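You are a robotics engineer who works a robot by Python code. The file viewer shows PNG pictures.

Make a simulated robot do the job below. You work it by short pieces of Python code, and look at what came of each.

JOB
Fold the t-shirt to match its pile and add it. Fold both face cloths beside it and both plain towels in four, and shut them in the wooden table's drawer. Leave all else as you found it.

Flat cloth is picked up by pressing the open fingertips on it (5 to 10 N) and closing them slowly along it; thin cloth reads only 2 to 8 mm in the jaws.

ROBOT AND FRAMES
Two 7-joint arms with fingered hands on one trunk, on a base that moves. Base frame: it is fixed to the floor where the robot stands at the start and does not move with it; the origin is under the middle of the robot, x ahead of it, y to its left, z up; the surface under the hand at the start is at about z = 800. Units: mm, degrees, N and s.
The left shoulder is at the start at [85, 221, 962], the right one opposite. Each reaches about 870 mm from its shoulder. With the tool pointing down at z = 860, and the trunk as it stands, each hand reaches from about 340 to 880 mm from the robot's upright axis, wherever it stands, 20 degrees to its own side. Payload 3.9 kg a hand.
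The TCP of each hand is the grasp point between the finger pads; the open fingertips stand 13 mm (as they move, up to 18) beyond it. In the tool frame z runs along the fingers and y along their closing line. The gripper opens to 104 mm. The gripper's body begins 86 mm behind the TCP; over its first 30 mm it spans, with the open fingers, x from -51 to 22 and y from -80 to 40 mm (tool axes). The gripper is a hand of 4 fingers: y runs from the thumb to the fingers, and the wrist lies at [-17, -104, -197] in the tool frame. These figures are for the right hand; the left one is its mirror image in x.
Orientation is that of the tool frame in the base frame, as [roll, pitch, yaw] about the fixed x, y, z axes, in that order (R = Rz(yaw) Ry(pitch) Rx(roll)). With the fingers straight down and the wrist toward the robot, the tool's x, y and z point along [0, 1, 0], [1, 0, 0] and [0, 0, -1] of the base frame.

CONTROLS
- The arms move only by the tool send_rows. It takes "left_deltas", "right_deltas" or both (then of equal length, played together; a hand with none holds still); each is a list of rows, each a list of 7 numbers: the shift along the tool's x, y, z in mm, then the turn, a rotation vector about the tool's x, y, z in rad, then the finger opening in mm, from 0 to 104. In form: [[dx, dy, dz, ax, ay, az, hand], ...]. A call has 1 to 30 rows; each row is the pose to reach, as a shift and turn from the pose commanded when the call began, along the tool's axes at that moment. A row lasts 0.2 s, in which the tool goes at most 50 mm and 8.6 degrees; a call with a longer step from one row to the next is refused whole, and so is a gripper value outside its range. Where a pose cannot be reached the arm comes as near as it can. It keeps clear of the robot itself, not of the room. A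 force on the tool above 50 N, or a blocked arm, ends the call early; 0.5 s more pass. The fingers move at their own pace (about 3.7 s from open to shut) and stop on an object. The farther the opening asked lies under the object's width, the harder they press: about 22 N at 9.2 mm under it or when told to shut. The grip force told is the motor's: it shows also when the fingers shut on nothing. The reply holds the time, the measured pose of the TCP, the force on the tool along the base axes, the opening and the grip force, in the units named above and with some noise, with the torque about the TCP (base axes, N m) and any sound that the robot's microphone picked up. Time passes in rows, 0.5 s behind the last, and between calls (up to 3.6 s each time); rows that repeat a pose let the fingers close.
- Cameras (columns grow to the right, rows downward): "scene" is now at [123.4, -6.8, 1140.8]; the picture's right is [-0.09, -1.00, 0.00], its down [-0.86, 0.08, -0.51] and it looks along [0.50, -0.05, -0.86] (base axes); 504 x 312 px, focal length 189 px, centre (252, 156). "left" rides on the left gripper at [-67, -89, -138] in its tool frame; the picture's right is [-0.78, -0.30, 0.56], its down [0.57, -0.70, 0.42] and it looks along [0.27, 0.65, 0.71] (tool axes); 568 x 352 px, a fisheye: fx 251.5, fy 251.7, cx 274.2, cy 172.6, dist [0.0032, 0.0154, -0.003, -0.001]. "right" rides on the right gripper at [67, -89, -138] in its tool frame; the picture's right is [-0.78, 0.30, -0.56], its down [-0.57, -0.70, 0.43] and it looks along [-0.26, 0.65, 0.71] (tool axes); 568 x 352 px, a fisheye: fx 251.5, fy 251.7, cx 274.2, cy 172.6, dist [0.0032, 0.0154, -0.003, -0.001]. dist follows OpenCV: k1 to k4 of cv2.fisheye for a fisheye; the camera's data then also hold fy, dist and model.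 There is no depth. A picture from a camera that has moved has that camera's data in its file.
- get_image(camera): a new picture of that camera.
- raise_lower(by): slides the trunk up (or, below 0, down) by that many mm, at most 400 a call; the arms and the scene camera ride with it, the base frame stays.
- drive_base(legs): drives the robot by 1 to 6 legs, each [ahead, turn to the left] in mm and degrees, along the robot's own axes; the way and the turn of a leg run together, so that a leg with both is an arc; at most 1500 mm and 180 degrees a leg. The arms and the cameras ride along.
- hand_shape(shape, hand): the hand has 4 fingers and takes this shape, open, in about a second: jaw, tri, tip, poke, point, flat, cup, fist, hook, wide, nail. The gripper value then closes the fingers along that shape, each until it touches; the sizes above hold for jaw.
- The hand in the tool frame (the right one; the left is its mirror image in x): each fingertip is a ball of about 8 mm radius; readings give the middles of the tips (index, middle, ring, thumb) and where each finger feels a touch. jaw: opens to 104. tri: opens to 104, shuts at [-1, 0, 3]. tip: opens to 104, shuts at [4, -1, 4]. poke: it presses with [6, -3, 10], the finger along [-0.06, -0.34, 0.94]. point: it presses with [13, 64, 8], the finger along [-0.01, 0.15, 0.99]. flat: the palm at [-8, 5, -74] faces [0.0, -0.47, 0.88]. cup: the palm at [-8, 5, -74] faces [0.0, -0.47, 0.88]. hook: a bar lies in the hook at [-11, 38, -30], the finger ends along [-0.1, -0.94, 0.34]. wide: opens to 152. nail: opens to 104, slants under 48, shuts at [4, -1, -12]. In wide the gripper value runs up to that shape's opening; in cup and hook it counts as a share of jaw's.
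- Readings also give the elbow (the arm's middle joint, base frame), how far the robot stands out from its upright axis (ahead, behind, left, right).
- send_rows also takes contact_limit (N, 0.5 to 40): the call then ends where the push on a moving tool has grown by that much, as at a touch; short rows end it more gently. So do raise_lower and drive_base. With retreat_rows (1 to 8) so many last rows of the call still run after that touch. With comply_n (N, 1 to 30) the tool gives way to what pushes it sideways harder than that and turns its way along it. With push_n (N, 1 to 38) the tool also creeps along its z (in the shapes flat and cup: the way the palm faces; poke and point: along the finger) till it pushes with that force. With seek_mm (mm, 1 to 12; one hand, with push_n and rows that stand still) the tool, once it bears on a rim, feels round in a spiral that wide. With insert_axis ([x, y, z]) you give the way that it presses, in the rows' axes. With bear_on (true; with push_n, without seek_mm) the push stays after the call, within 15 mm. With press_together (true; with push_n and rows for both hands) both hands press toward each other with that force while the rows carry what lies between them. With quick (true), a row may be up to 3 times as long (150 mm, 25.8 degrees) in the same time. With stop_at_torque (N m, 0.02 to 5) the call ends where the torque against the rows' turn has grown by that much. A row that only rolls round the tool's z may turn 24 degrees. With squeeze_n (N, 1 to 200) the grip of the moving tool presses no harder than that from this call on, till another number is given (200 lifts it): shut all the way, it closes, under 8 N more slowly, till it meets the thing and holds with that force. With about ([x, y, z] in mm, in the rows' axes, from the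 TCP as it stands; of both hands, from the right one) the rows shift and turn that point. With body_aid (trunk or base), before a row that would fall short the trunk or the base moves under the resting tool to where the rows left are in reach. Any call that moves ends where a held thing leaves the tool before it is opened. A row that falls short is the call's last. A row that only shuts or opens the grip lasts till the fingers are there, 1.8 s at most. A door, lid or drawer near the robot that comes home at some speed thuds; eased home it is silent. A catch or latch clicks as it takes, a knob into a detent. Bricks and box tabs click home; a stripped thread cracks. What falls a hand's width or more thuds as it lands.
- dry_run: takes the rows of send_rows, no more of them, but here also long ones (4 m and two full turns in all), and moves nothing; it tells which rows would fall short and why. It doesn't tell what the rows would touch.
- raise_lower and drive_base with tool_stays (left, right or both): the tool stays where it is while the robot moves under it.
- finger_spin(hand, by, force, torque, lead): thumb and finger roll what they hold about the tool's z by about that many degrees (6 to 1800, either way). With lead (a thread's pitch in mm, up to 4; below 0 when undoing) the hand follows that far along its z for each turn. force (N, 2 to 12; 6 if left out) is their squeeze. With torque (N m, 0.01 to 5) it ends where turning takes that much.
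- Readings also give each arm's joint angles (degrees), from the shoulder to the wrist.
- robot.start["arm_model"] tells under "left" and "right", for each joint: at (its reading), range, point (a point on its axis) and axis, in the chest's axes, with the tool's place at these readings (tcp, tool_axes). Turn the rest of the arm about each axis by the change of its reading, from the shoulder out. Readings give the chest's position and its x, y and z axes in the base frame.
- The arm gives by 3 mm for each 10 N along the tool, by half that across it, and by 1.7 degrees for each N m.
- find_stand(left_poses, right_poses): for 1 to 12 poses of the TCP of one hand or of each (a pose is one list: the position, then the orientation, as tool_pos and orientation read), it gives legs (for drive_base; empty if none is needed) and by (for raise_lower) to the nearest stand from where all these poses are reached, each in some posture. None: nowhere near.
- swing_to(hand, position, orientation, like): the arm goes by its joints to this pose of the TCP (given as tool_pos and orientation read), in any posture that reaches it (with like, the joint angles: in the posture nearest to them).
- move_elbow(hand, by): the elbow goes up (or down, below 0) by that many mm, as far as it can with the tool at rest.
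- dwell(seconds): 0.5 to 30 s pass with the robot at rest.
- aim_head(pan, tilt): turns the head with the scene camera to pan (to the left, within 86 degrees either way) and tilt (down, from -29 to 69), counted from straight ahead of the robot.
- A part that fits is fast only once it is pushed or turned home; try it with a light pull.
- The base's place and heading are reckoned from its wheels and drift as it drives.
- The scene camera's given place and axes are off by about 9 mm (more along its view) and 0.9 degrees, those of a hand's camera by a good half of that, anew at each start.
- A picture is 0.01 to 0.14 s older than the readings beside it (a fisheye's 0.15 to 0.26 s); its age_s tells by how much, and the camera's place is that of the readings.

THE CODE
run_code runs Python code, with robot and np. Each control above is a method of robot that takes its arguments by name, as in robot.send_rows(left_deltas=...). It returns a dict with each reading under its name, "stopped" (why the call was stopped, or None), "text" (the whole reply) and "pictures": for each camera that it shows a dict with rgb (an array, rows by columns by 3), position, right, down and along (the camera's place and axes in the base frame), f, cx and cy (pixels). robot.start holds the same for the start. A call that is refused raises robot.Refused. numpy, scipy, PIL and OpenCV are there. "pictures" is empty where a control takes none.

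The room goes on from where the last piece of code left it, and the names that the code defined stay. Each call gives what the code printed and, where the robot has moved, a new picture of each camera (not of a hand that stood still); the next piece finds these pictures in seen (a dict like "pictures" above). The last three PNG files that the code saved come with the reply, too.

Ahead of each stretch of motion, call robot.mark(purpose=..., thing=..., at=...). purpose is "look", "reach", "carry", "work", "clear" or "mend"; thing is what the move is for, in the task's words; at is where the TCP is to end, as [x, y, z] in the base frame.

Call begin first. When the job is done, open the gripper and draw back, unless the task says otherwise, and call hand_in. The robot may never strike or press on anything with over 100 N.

Request:
begin()

```text
The code runs in /workdir/runs/start0.
clock: 0.0
left_tool_pos: [568.4, 267.7, 904.6]
left_orientation: [179.7, 0.2, 90.3]
left_contact_force: [0.0, 0.0, 0.0]
left_wrist_torque: [0.0, 0.0, 0.0]
left_width: 103.6
left_finger_force: 0.1
left_shape: jaw
left_fingertips: [[-11.3, 59.1, 3.4], [12.0, 60.4, 3.7], [34.9, 60.6, -0.5], [0.1, -59.8, 1.5]]
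left_joint angles: [46.4, 79.3, -23.4, 122.3, 69.8, -84.9, 49.9]
left_elbow: [208.9, 483.9, 958.9]
right_tool_pos: [458.6, -210.4, 832.0]
right_orientation: [180.0, 0.2, 89.9]
right_contact_force: [0.0, 0.0, 0.0]
right_wrist_torque: [0.0, 0.0, 0.0]
right_width: 103.6
right_finger_force: 0.1
right_shape: jaw
right_fingertips: [[12.4, 59.8, 3.0], [-11.0, 61.2, 4.0], [-35.0, 59.2, 0.2], [0.3, -60.2, 1.4]]
right_joint angles: [31.7, 88.0, -12.1, 128.9, -106.2, 79.4, -130.3]
right_elbow: [159.1, -502.0, 971.0]
trunk travel left (down, up): [-409.0, 531.0]
robot x, y, heading: [2.8, -1.2, 0.1]
stands out: [640.0, 240.0, 560.0, 570.0]
chest position: [0.0, -0.2, 955.6]
chest axes: [[1.0, 0.0, -0.0001], [0.0, 1.0, 0.0], [0.0001, 0.0, 1.0]]
head pan, tilt: [-5.3, 59.7]
at 0 s; pictures: scene, right, left
```

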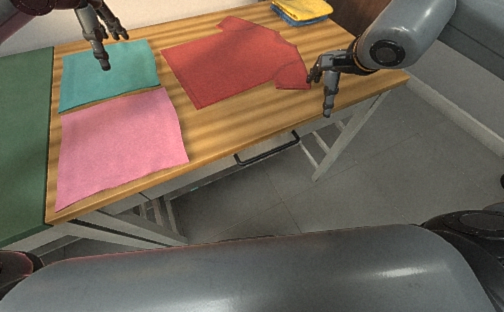

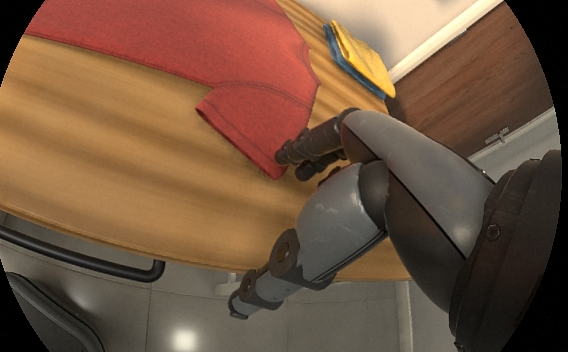

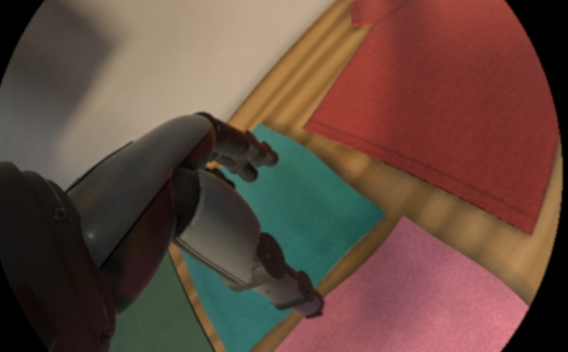

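```python
import numpy as np, cv2, json
from PIL import Image
s=robot.start
print({k:(type(v).__name__) for k,v in s.items()})
for c,p in s['pictures'].items():
    print(c,{k:(v if k!='rgb' else v.shape) for k,v in p.items()})
print(s['arm_model'])
Image.fromarray(s['pictures']['scene']['rgb']).resize((1512,936),Image.LANCZOS).save('a.png')
print([m for m in dir(robot) if not m.startswith('_')])
```

```text
{'stopped': 'NoneType', 'text': 'str', 'clock': 'float', 'left_tool_pos': 'list', 'left_orientation': 'list', 'left_contact_force': 'list', 'left_wrist_torque': 'list', 'left_width': 'float', 'left_finger_force': 'float', 'left_shape': 'str', 'left_fingertips': 'list', 'left_joint angles': 'list', 'left_elbow': 'list', 'right_tool_pos': 'list', 'right_orientation': 'list', 'right_contact_force': 'list', 'right_wrist_torque': 'list', 'right_width': 'float', 'right_finger_force': 'float', 'right_shape': 'str', 'right_fingertips': 'list', 'right_joint angles': 'list', 'right_elbow': 'list', 'trunk travel left (down, up)': 'list', 'robot x, y, heading': 'list', 'stands out': 'list', 'chest position': 'list', 'chest axes': 'list', 'head pan, tilt': 'list', 'pictures': 'dict', 'arm_model': 'dict'}
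scene {'position': array([ 123.4,   -6.8, 1140.8]), 'right': array([-0.0924, -0.9957,  0.    ]), 'down': array([-0.8594,  0.0797, -0.5051]), 'along': array([ 0.5029, -0.0467, -0.8631]), 'f': 189.2, 'cx': 252.0, 'cy': 156.0, 'age_s': 0.025, 'rgb': (312, 504, 3)}
right {'position': array([ 369. , -141.6,  970.3]), 'right': array([ 0.2968, -0.7743,  0.559 ]), 'down': array([-0.7005, -0.5743, -0.4237]), 'along': array([ 0.649 , -0.2658, -0.7129]), 'f': 251.5, 'cx': 274.2, 'cy': 172.6, 'fy': 251.7, 'dist': array([ 0.0032,  0.0154, -0.003 , -0.001 ]), 'model': 'fisheye', 'age_s': 0.179, 'rgb': (352, 568, 3)}
left {'position': array([ 478.7,  200.1, 1041.5]), 'right': array([-0.2872, -0.7794, -0.5568]), 'down': array([-0.7038,  0.5661, -0.4293]), 'along': array([ 0.6498,  0.2685, -0.7111]), 'f': 251.5, 'cx': 274.2, 'cy': 172.6, 'fy': 251.7, 'dist': array([ 0.0032,  0.0154, -0.003 , -0.001 ]), 'model': 'fisheye', 'age_s': 0.188, 'rgb': (352, 568, 3)}
{'left': {'at': [46.37, 79.31, -23.35, 122.34, 69.77, -84.92, 49.93], 'range': [[-66.0, 170.0], [-23.0, 147.0], [-147.0, 147.0], [2.0, 144.0], [-164.0, 164.0], [-115.0, 115.0], [-172.0, 172.0]], 'point': [[69.9, 153.5, 0.1], [84.7, 221.2, 6.2], [114.1, 302.7, 2.1], [209.0, 483.9, 3.0], [293.7, 420.1, 42.3], [462.6, 284.4, 144.9], [496.0, 284.4, 101.2]], 'axis': [[0.0, -0.9553, -0.2955], [0.6898, -0.2139, 0.6916], [-0.3385, -0.9398, 0.047], [0.314, -0.1599, -0.9358], [-0.5683, 0.7579, -0.3202], [-0.605, -0.6487, -0.4617], [-0.6058, -0.0012, 0.7956]], 'slides': [False, False, False, False, False, False, False], 'tcp': [568.2, 267.6, -51.0], 'tool_axes': [[-0.006, 1.0, -0.003], [1.0, 0.006, 0.005], [0.005, -0.003, -1.0]]}, 'right': {'at': [31.67, 87.96, -12.06, 128.93, -106.23, 79.38, -130.32], 'range': [[-66.0, 170.0], [-23.0, 147.0],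 [-147.0, 147.0], [2.0, 144.0], [-164.0, 164.0], [-115.0, 115.0], [-172.0, 172.0]], 'point': [[69.9, -153.5, 0.1], [80.6, -222.2, 3.0], [95.6, -307.6, 4.0], [158.5, -501.9, 15.5], [247.6, -439.9, 47.1], [353.7, -226.4, 72.9], [386.9, -226.6, 29.0]], 'axis': [[0.0, -0.9553, 0.2955], [-0.851, -0.1552, -0.5017], [0.1729, -0.9849, 0.0113], [-0.307, -0.043, 0.9507], [0.6194, 0.7494, 0.2339], [-0.6079, 0.6464, -0.4611], [0.6024, -0.0027, -0.7982]], 'slides': [False, False, False, False, False, False, False], 'tcp': [458.3, -210.2, -123.6], 'tool_axes': [[0.0009, 1.0, -0.0027], [1.0, -0.0009, 0.0008], [0.0008, -0.0027, -1.0]]}}
['Refused', 'start']
at 0 s; pictures: a.png
```

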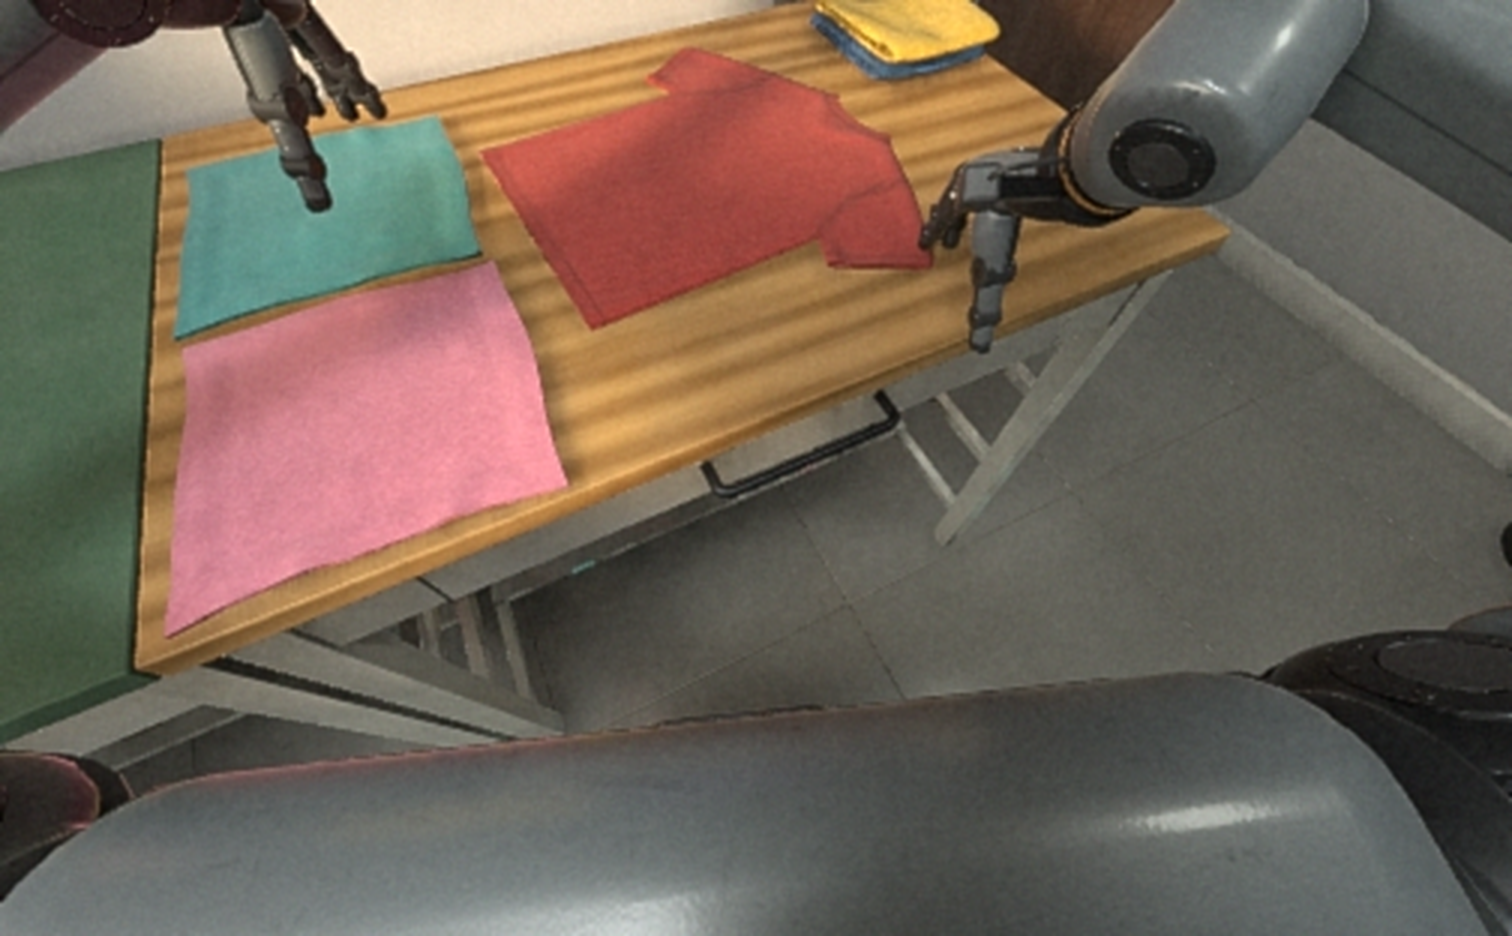

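```python
def save(p,name,scale=3):
    im=Image.fromarray(p['rgb']); im=im.resize((int(im.width*scale),int(im.height*scale)),Image.LANCZOS); im.save(name)
def img(cam='scene'):
    r=robot.get_image(camera=cam); return r['pictures'][cam]
P={}
P['s0']=s['pictures']['scene']; P['r0']=s['pictures']['right']; P['l0']=s['pictures']['left']
robot.mark(purpose='look',thing='plain towels',at=[568,268,905])
r=robot.aim_head(pan=55,tilt=35); print(r['text'])
P['s1']=img(); save(P['s1'],'a.png')
```

```text
clock: 1.7
left_tool_pos: [568.4, 267.7, 904.6]
left_orientation: [179.7, 0.2, 90.3]
left_contact_force: [0.0, 0.0, -0.1]
left_wrist_torque: [0.0, -0.01, 0.0]
left_width: 103.6
left_finger_force: 0.0
left_shape: jaw
left_fingertips: [[-11.3, 59.1, 3.4], [12.0, 60.4, 3.7], [34.9, 60.6, -0.5], [0.1, -59.8, 1.5]]
left_joint angles: [46.4, 79.3, -23.4, 122.3, 69.8, -84.9, 49.9]
left_elbow: [208.9, 483.9, 958.9]
right_tool_pos: [458.6, -210.4, 832.0]
right_orientation: [180.0, 0.2, 89.9]
right_contact_force: [0.1, 0.0, 0.3]
right_wrist_torque: [-0.01, 0.04, 0.0]
right_width: 103.6
right_finger_force: 0.1
right_shape: jaw
right_fingertips: [[12.4, 59.8, 3.0], [-11.0, 61.2, 4.0], [-35.0, 59.2, 0.2], [0.3, -60.2, 1.4]]
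right_joint angles: [31.7, 88.0, -12.1, 128.9, -106.2, 79.4, -130.3]
right_elbow: [159.1, -502.0, 971.0]
trunk travel left (down, up): [-409.0, 531.0]
robot x, y, heading: [2.8, -1.2, 0.1]
stands out: [640.0, 240.0, 560.0, 570.0]
chest position: [0.0, -0.2, 955.6]
chest axes: [[1.0, 0.0, -0.0001], [0.0, 1.0, 0.0], [0.0001, 0.0, 1.0]]
head pan, tilt: [54.9, 35.1]
at 2 s; pictures: scene, a.png
```

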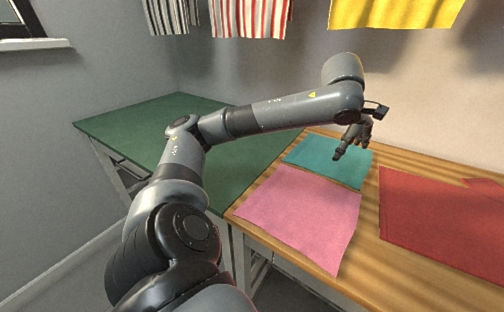

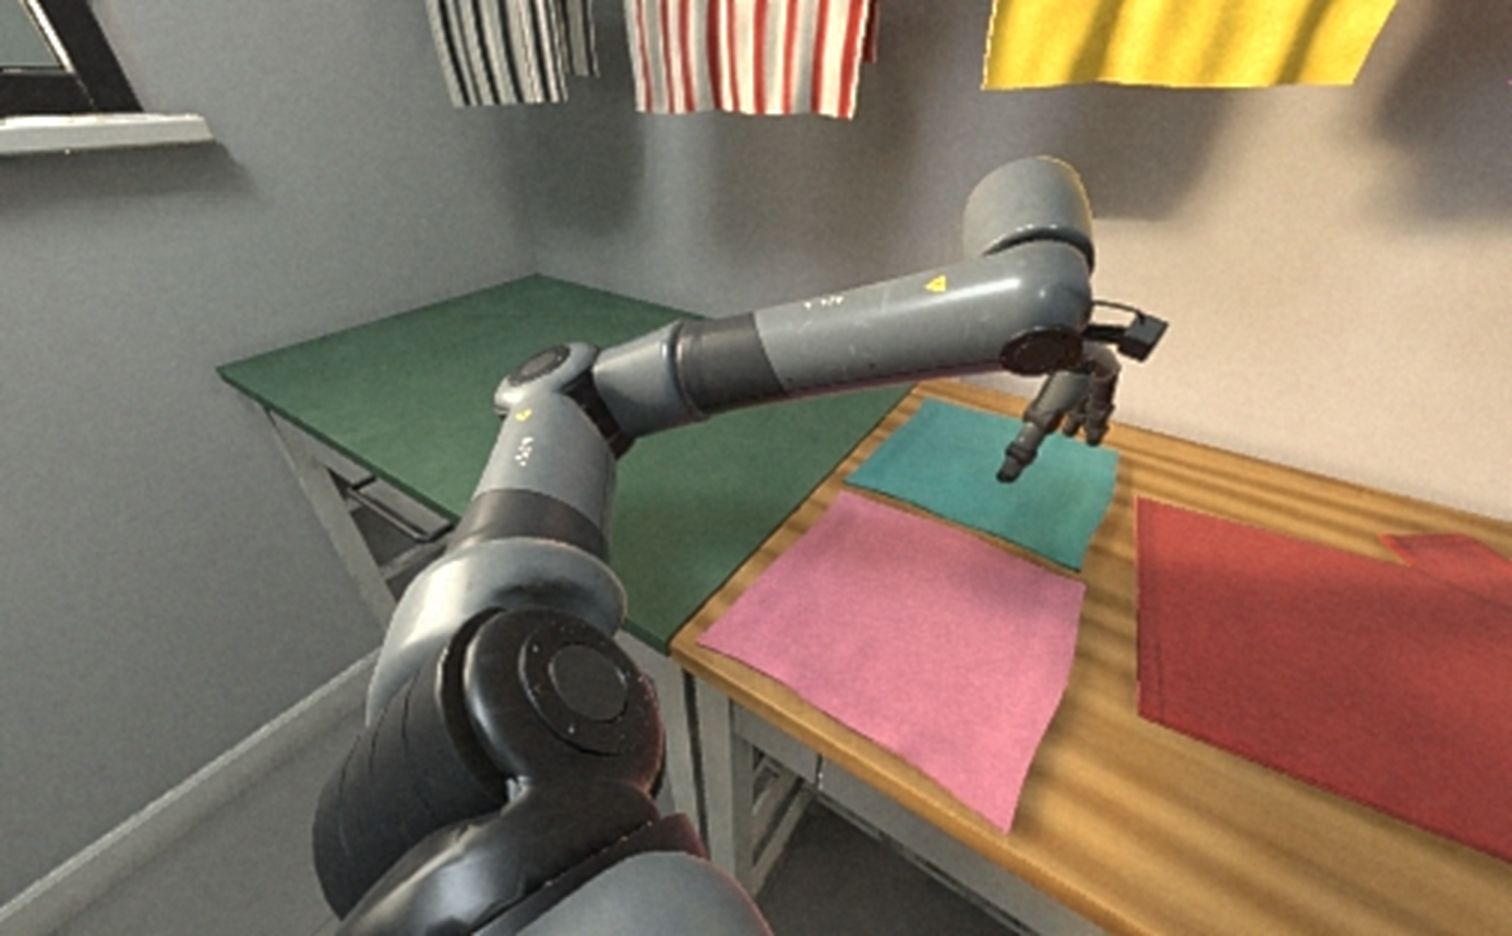

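```python
r=robot.aim_head(pan=35,tilt=0)
P['s2']=img(); save(P['s2'],'a.png')
r=robot.aim_head(pan=-25,tilt=12)
P['s3']=img(); save(P['s3'],'b.png')
```

```text
at 5 s; pictures: scene, a.png, b.png
```

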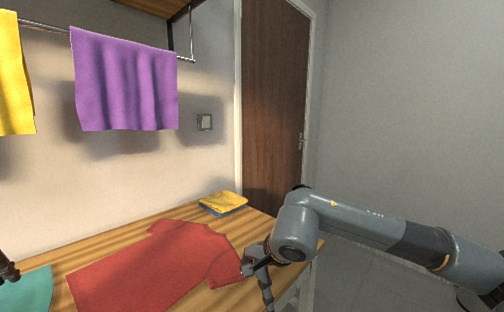

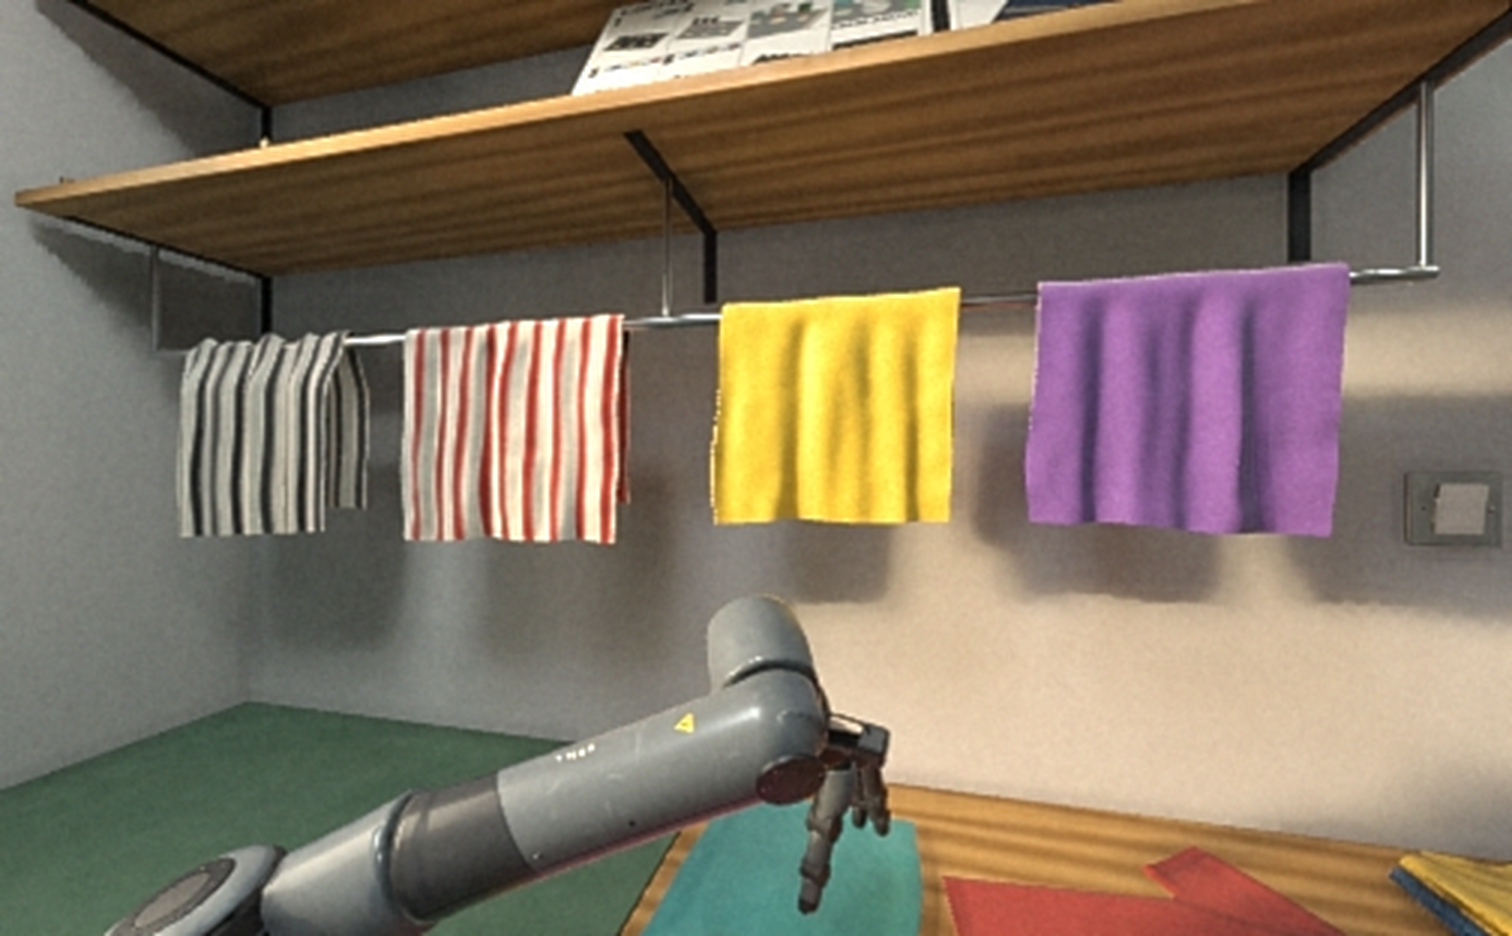

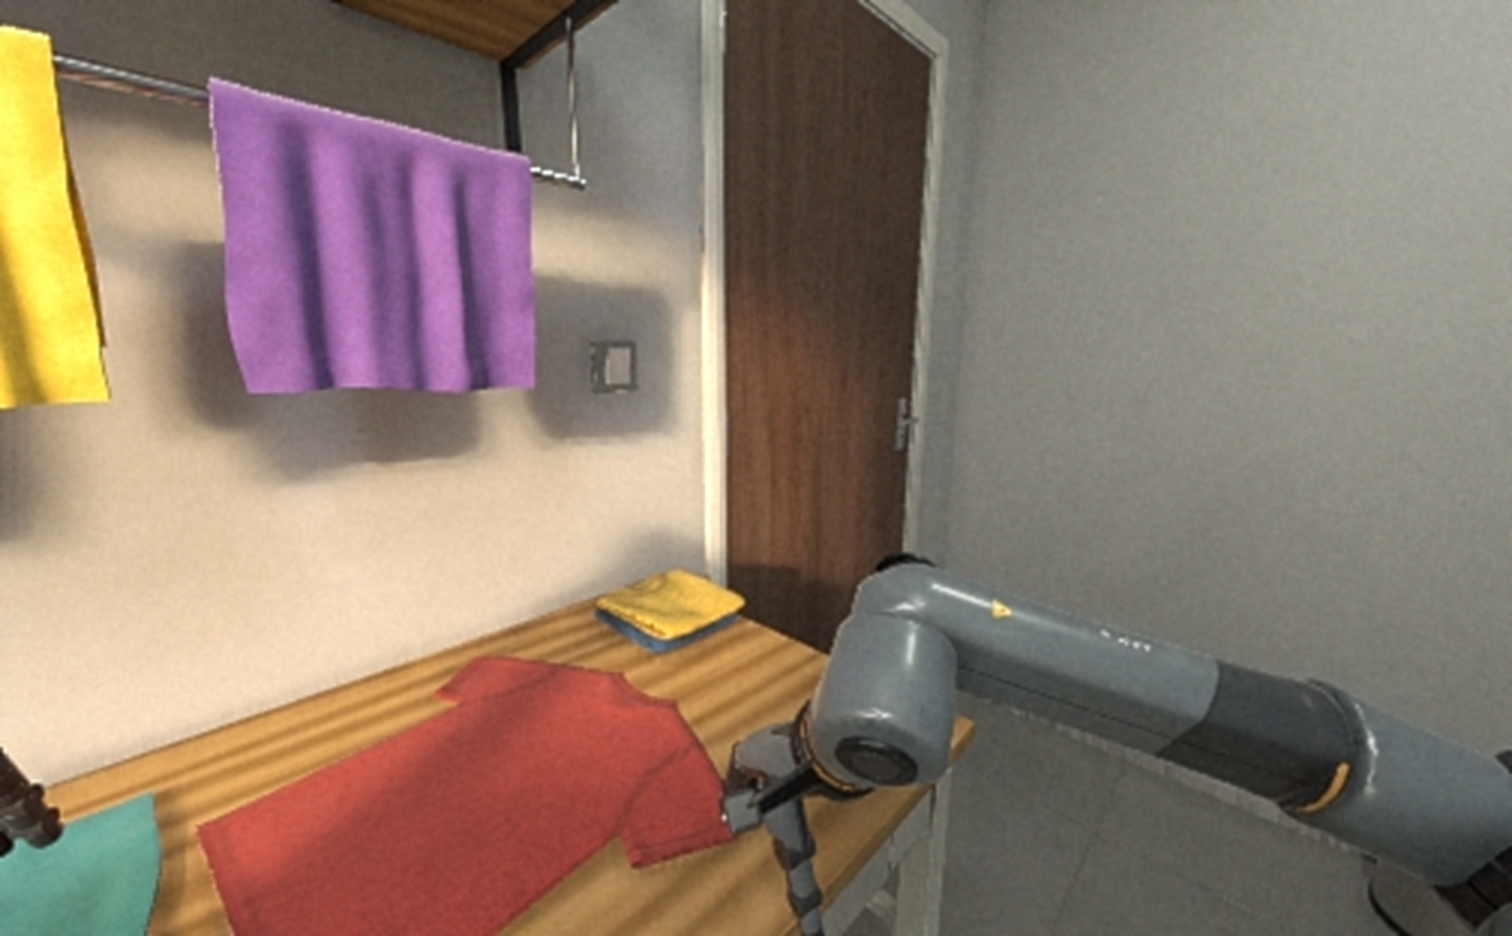

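```python
from scipy.spatial.transform import Rotation as Rot
def ray(p,u,v):
    if p.get('model')=='fisheye':
        K=np.array([[p['f'],0,p['cx']],[0,p['fy'],p['cy']],[0,0,1]])
        xd=(u-p['cx'])/p['f']; yd=(v-p['cy'])/p['fy']; td=np.hypot(xd,yd); t=td; k=p['dist']
        for i in range(10):
            f=t*(1+k[0]*t**2+k[1]*t**4+k[2]*t**6+k[3]*t**8)-td
            df=1+3*k[0]*t**2+5*k[1]*t**4+7*k[2]*t**6+9*k[3]*t**8
            t-=f/df
        sc=np.sin(t)/max(td,1e-9); d=np.array([xd*sc,yd*sc,np.cos(t)])
    else:
        d=np.array([(u-p['cx'])/p['f'],(v-p['cy'])/p['f'],1.])
    d=d[0]*np.array(p['right'])+d[1]*np.array(p['down'])+d[2]*np.array(p['along'])
    return np.array(p['position'],float),d/np.linalg.norm(d)
def onz(p,u,v,z):
    o,d=ray(p,u,v); return o+d*(z-o[2])/d[2]
def onplane(p,u,v,q,n):
    o,d=ray(p,u,v); n=np.array(n,float); return o+d*np.dot(np.array(q)-o,n)/np.dot(d,n)
def proj(p,X):
    X=np.asarray(X,float)-np.array(p['position'])
    x=X@np.array(p['right']); y=X@np.array(p['down']); z=X@np.array(p['along'])
    if p.get('model')=='fisheye':
        r=np.hypot(x,y); t=np.arctan2(r,z); k=p['dist']
        td=t*(1+k[0]*t**2+k[1]*t**4+k[2]*t**6+k[3]*t**8); td=np.where(t>1.5,50,td)
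        sc=td/np.maximum(r,1e-9)
        return np.stack([p['cx']+p['f']*x*sc,p['cy']+p['fy']*y*sc],-1)
    z=np.where(z<1,1e-3,z)
    return np.stack([p['cx']+p['f']*x/z,p['cy']+p['f']*y/z],-1)
def tri(obs):
    A=np.zeros((3,3));b=np.zeros(3);L=[]
    for p,u,v in obs:
        o,d=ray(p,u,v); M=np.eye(3)-np.outer(d,d); A+=M;b+=M@o;L.append((M,o))
    X=np.linalg.solve(A,b); return X,[round(float(np.linalg.norm(M@(X-o))),1) for M,o in L]
def ortho(p,z,xr,yr,name=None,res=1.0,grid=50,T=None,pts=None):
    # top view: up=+x, left=+y ; T maps local->base
    xs=np.arange(xr[1],xr[0],-res); ys=np.arange(yr[1],yr[0],-res)
    Xg,Yg=np.meshgrid(xs,ys,indexing='ij'); W=np.stack([Xg,Yg,np.full_like(Xg,z,dtype=float)],-1)
    if T is not None: W=T(W)
    uv=proj(p,W).astype(np.float32)
    im=cv2.remap(p['rgb'],uv[...,0],uv[...,1],cv2.INTER_CUBIC,borderValue=(0,0,0)).copy()
    if grid:
        ov=im.copy()
        for x in range(int(np.ceil(xr[0]/grid))*grid,int(xr[1])+1,grid):
            r=int((xr[1]-x)/res); cv2.line(ov,(0,r),(im.shape[1],r),(255,255,255),1)
        for y in range(int(np.ceil(yr[0]/grid))*grid,int(yr[1])+1,grid):
            c=int((yr[1]-y)/res); cv2.line(ov,(c,0),(c,im.shape[0]),(255,255,255),1)
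        im=cv2.addWeighted(im,0.75,ov,0.25,0)
        for x in range(int(np.ceil(xr[0]/grid))*grid,int(xr[1])+1,grid):
            r=int((xr[1]-x)/res); cv2.putText(im,str(x),(2,r-2),0,0.4,(0,255,255),1)
        for y in range(int(np.ceil(yr[0]/grid))*grid,int(yr[1])+1,grid):
            c=int((yr[1]-y)/res); cv2.putText(im,str(y),(c+2,12),0,0.4,(0,255,255),1)
    if pts is not None:
        for q in pts: cv2.circle(im,(int((yr[1]-q[1])/res),int((xr[1]-q[0])/res)),4,(0,255,0),1)
    if name: Image.fromarray(im).save(name)
    return im
np.set_printoptions(precision=1,suppress=True)
save(P['r0'],'b.png',2.5); save(P['l0'],'c.png',2.5)
print(tri([(P['s0'],592/3-.33,328/3-.33),(P['l0'],530,233)]))
print(tri([(P['s0'],481/3-.33,152/3-.33),(P['l0'],304,128)]))
print(tri([(P['s0'],496/3-.33,261/3-.33),(P['l0'],404,217)]))
print(tri([(P['s0'],828/3-.33,268/3-.33),(P['r0'],195,108)]))
print(tri([(P['s0'],932/3-.33,267/3-.33),(P['r0'],277,180)]))
ortho(P['s0'],770,(150,1100),(-800,700),'a.png');
```

```text
(array([467. ,  95.5, 800.4]), [0.8, 0.8])
(array([738.3, 226.8, 794.5]), [1.7, 1.7])
(array([554.1, 185.1, 800.9]), [0.6, 0.6])
(array([ 535.5, -108.8,  790. ]), [2.9, 2.9])
(array([ 557.9, -224.2,  758.1]), [4.2, 4.2])
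at 5 s; pictures: b.png, c.png, a.png
```

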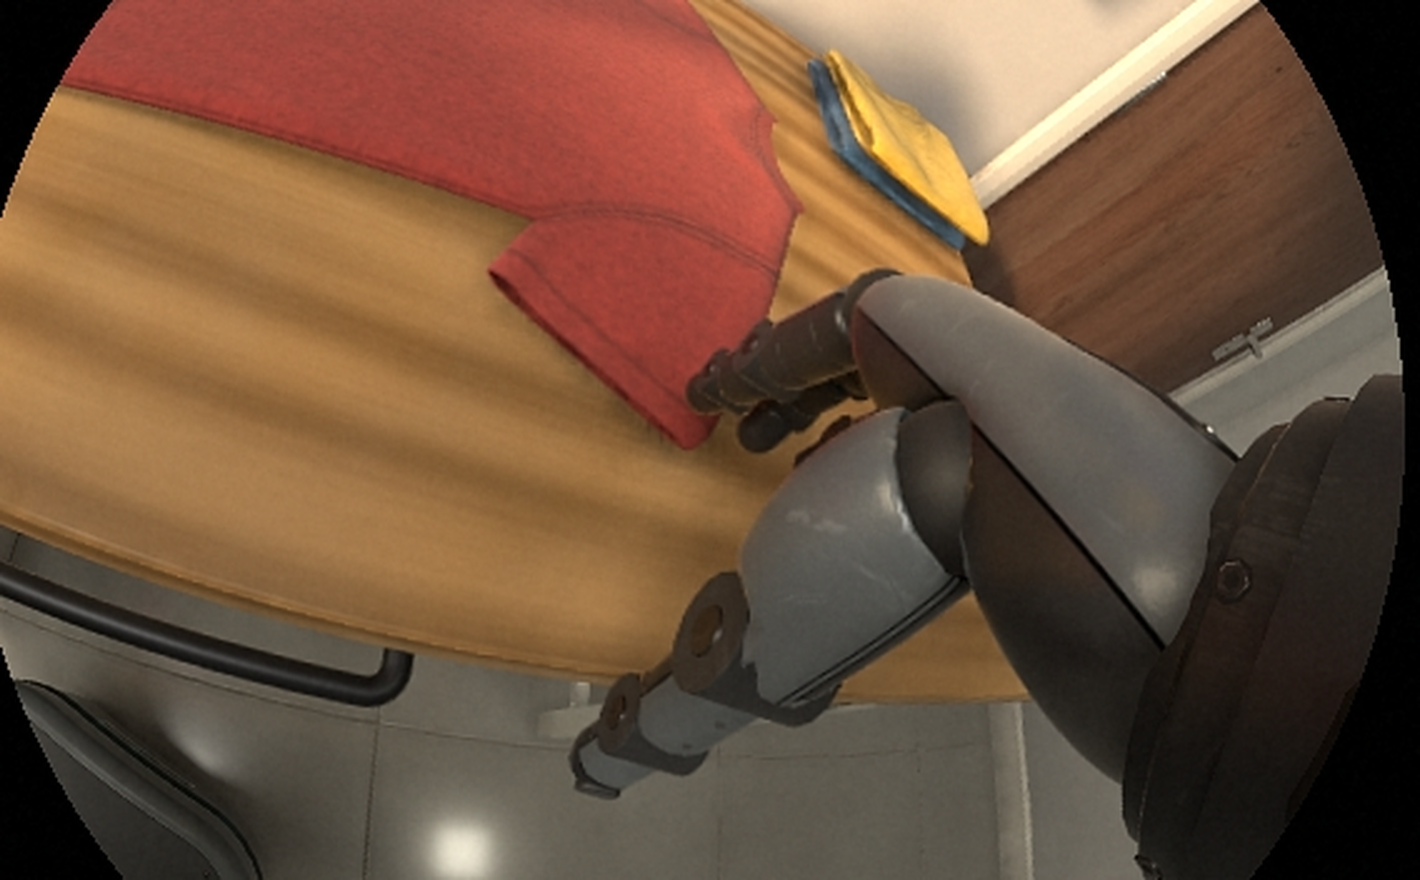

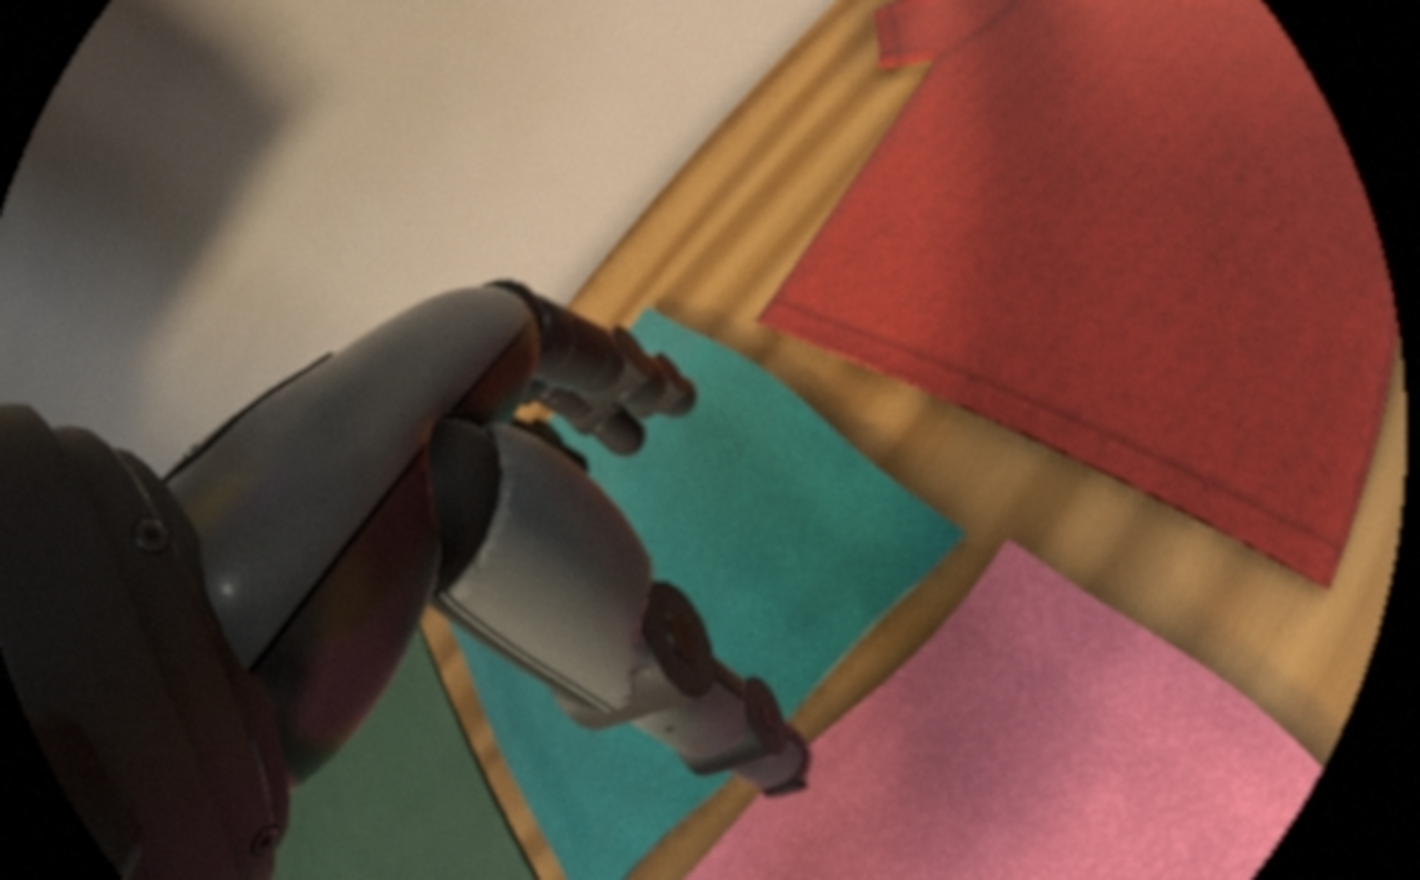

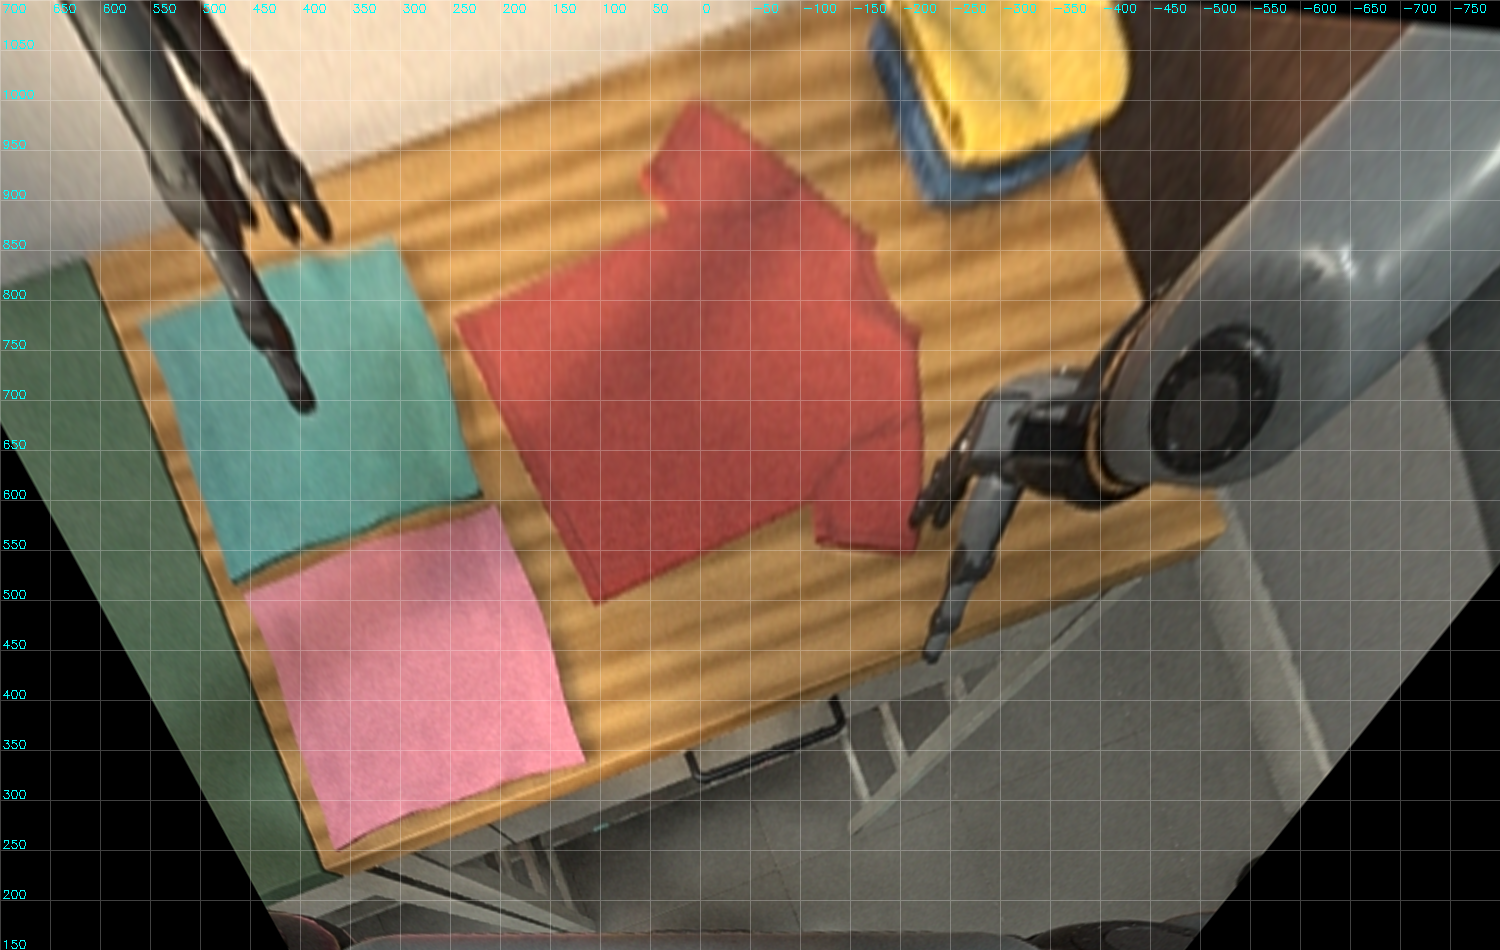

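```python
ZT=799
def sp(p,u,v,k=3): return (p,(u+.5)/k-.5,(v+.5)/k-.5)
c={}
for n,(u,v) in dict(FL=(135,668),BL=(162,138),FR=(1228,230),Bm=(800,3)).items():
    c[n]=onz(*sp(P['s0'],u,v),ZT); print(n,c[n])
d=c['FR']-c['FL']; print(np.degrees(np.arctan2(d[1],d[0]))+90,np.linalg.norm(d))
d=c['BL']-c['FL']; print(np.degrees(np.arctan2(d[1],d[0])),np.linalg.norm(d))
d=c['Bm']-c['BL']; print(np.degrees(np.arctan2(d[1],d[0]))+90,np.linalg.norm(d))
TH=20.5
def Rz(a): return Rot.from_euler('z',a,degrees=True).as_matrix()
def T2B(W): return np.asarray(W,float)@Rz(TH).T
def B2T(W): return np.asarray(W,float)@Rz(TH)
ortho(P['s0'],ZT,(250,1050),(-800,500),'a.png',T=T2B);
ortho(P['s1'],ZT,(250,1050),(-100,1400),'b.png',T=T2B);
ortho(P['s3'],ZT,(250,1050),(-800,500),'c.png',T=T2B);
```

```text
FL [222.9 345.6 799. ]
BL [785.3 564.7 799. ]
FR [ 537.6 -483.2  799. ]
Bm [1039.2 -149.8  799. ]
20.78928691562045 886.4663267645252
21.286950911874612 603.5162560272511
19.568212332672218 758.2400208568075
at 5 s; pictures: a.png, b.png, c.png
```

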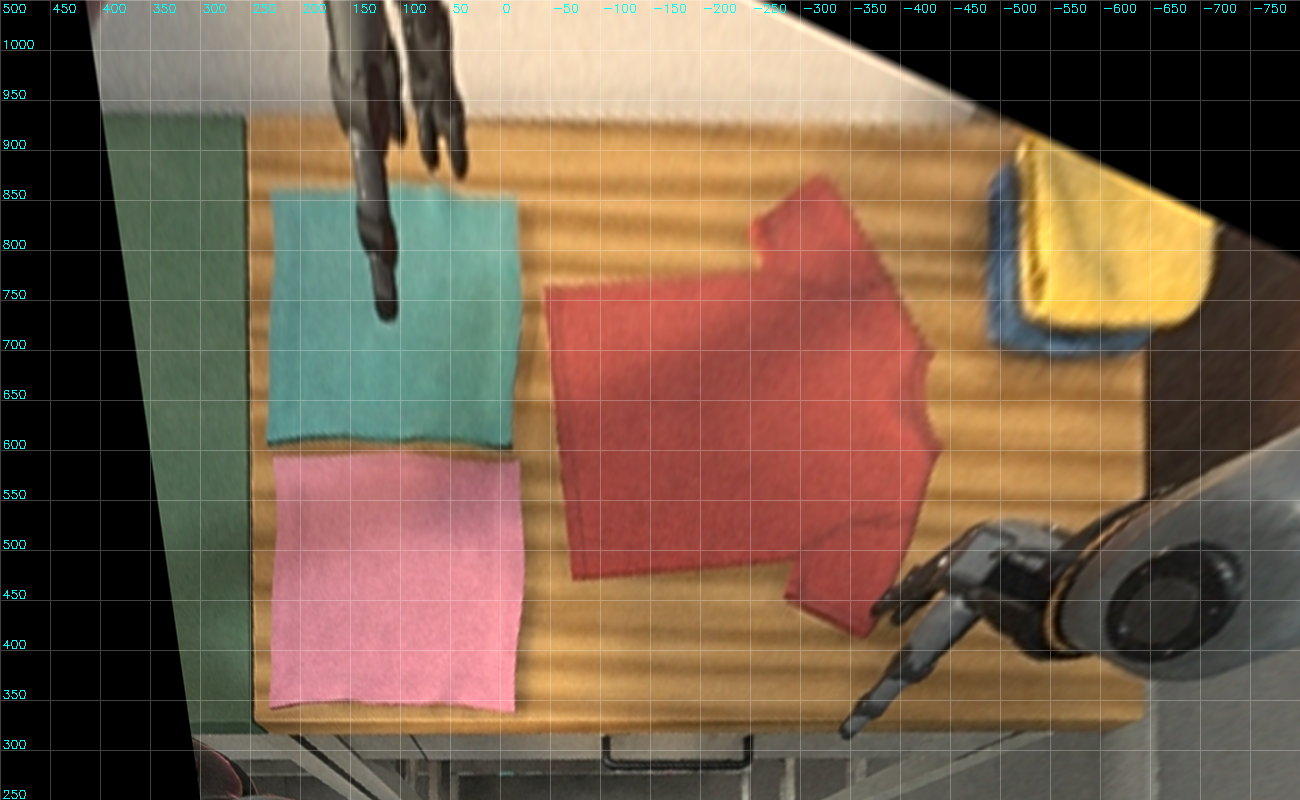

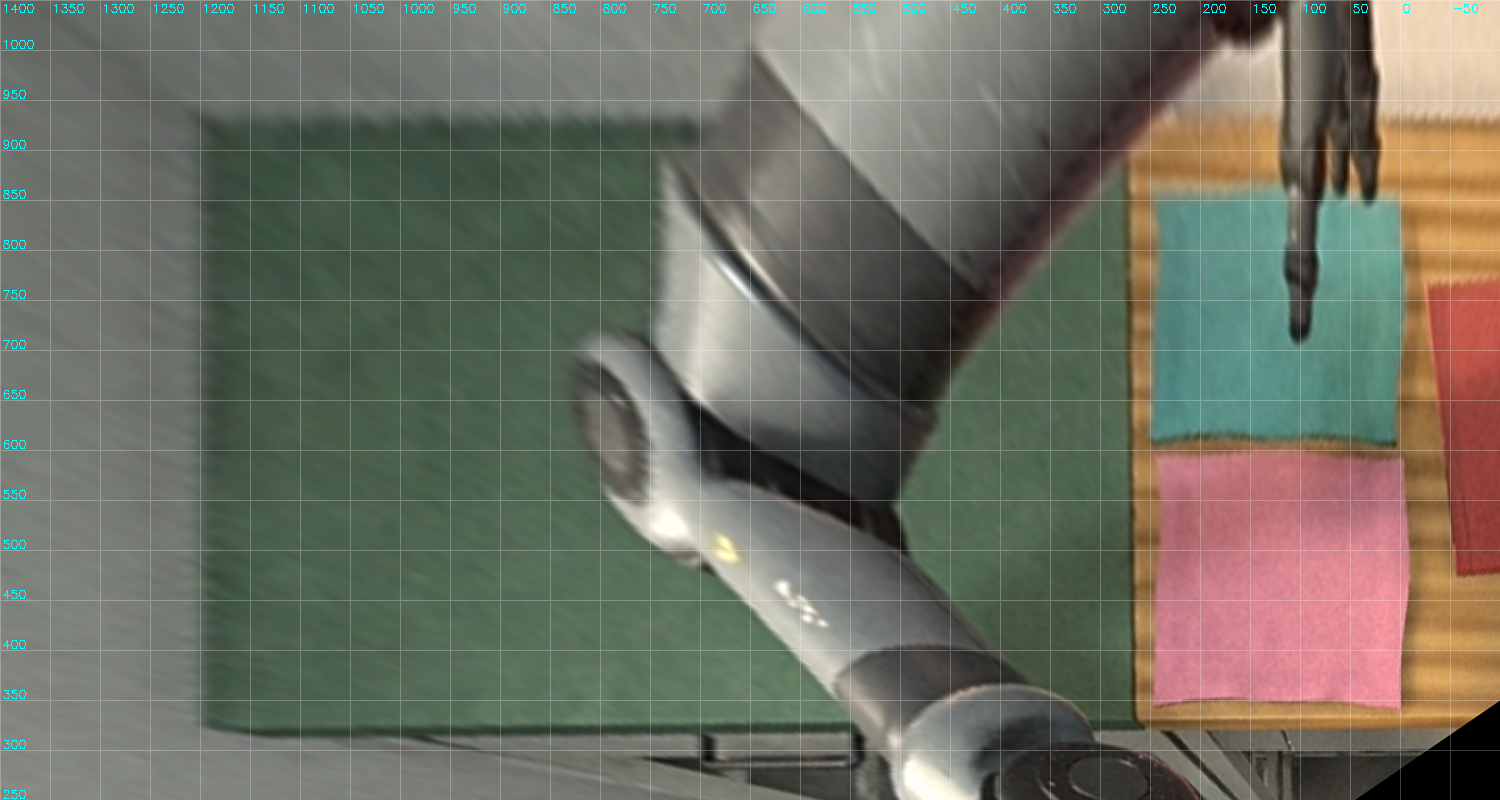

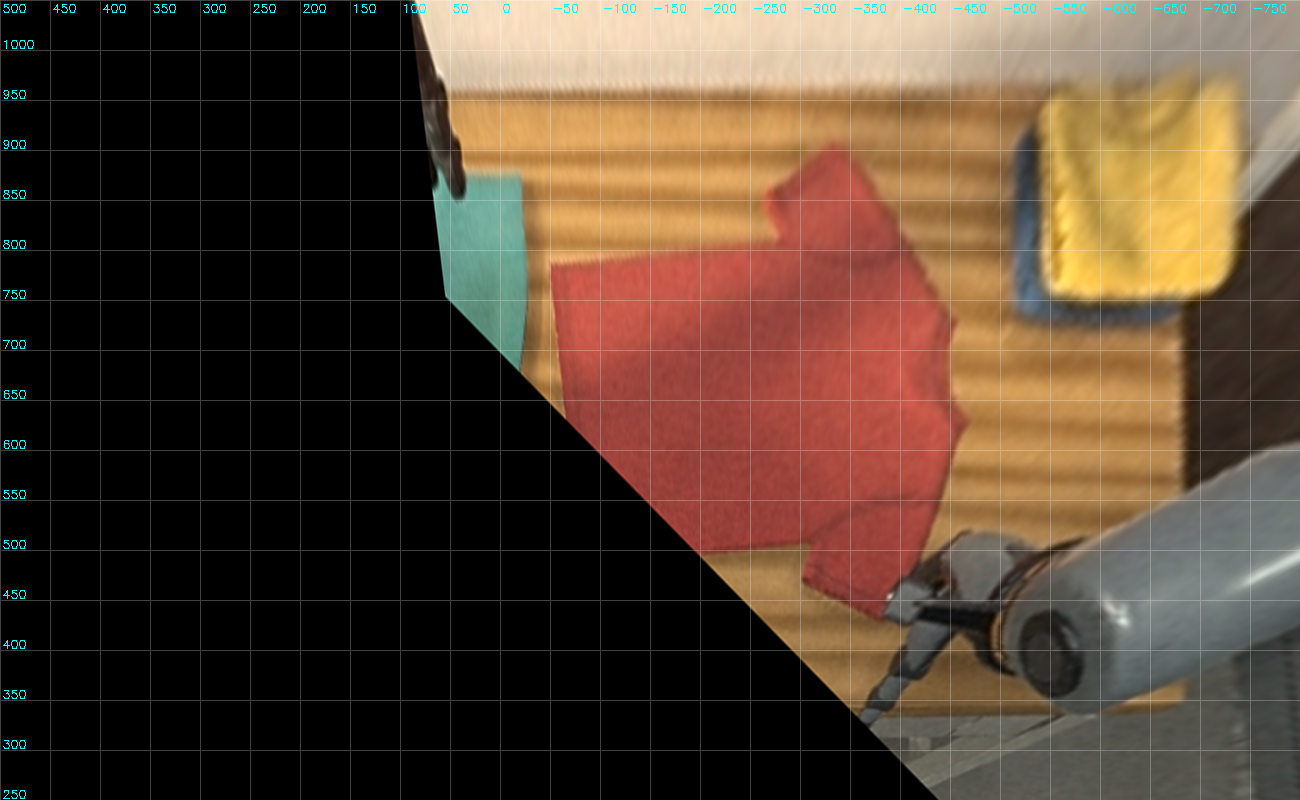

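```python
def crop(p,box,name,k=8,tick=10):
    x0,y0,x1,y1=box
    im=np.array(Image.fromarray(p['rgb'][y0:y1,x0:x1]).resize(((x1-x0)*k,(y1-y0)*k),Image.BICUBIC))
    if tick:
        for x in range((x0//tick+1)*tick,x1,tick):
            X=int((x-x0+.5)*k); cv2.line(im,(X,0),(X,8),(0,255,255),1); cv2.putText(im,str(x),(X-10,20),0,0.35,(0,255,255),1)
        for y in range((y0//tick+1)*tick,y1,tick):
            Y=int((y-y0+.5)*k); cv2.line(im,(0,Y),(8,Y),(0,255,255),1); cv2.putText(im,str(y),(10,Y+4),0,0.35,(0,255,255),1)
    Image.fromarray(im).save(name)
def avgimg(cam='scene',n=6):
    ps=[img(cam) for i in range(n)]; p=dict(ps[-1]); p['rgb']=np.mean([q['rgb'] for q in ps],0).round().astype(np.uint8); return p
P['s3']=avgimg()
crop(P['s3'],(180,175,270,235),'a.png',14)
crop(P['r0'],(290,5,410,115),'b.png',9)
for k in ['s0','s1','s2','s3']: print(k,P[k]['position'],P[k]['along'].round(3).tolist())
```

```text
s0 [ 123.4   -6.8 1140.8] [0.503, -0.047, -0.863]
s1 [ 106.8   80.6 1178.2] [0.47, 0.67, -0.575]
s2 [ 134.5   58.9 1241.7] [0.82, 0.573, -0.002]
s3 [ 146.   -44.9 1220.1] [0.886, -0.415, -0.207]
at 5 s; pictures: a.png, b.png
```

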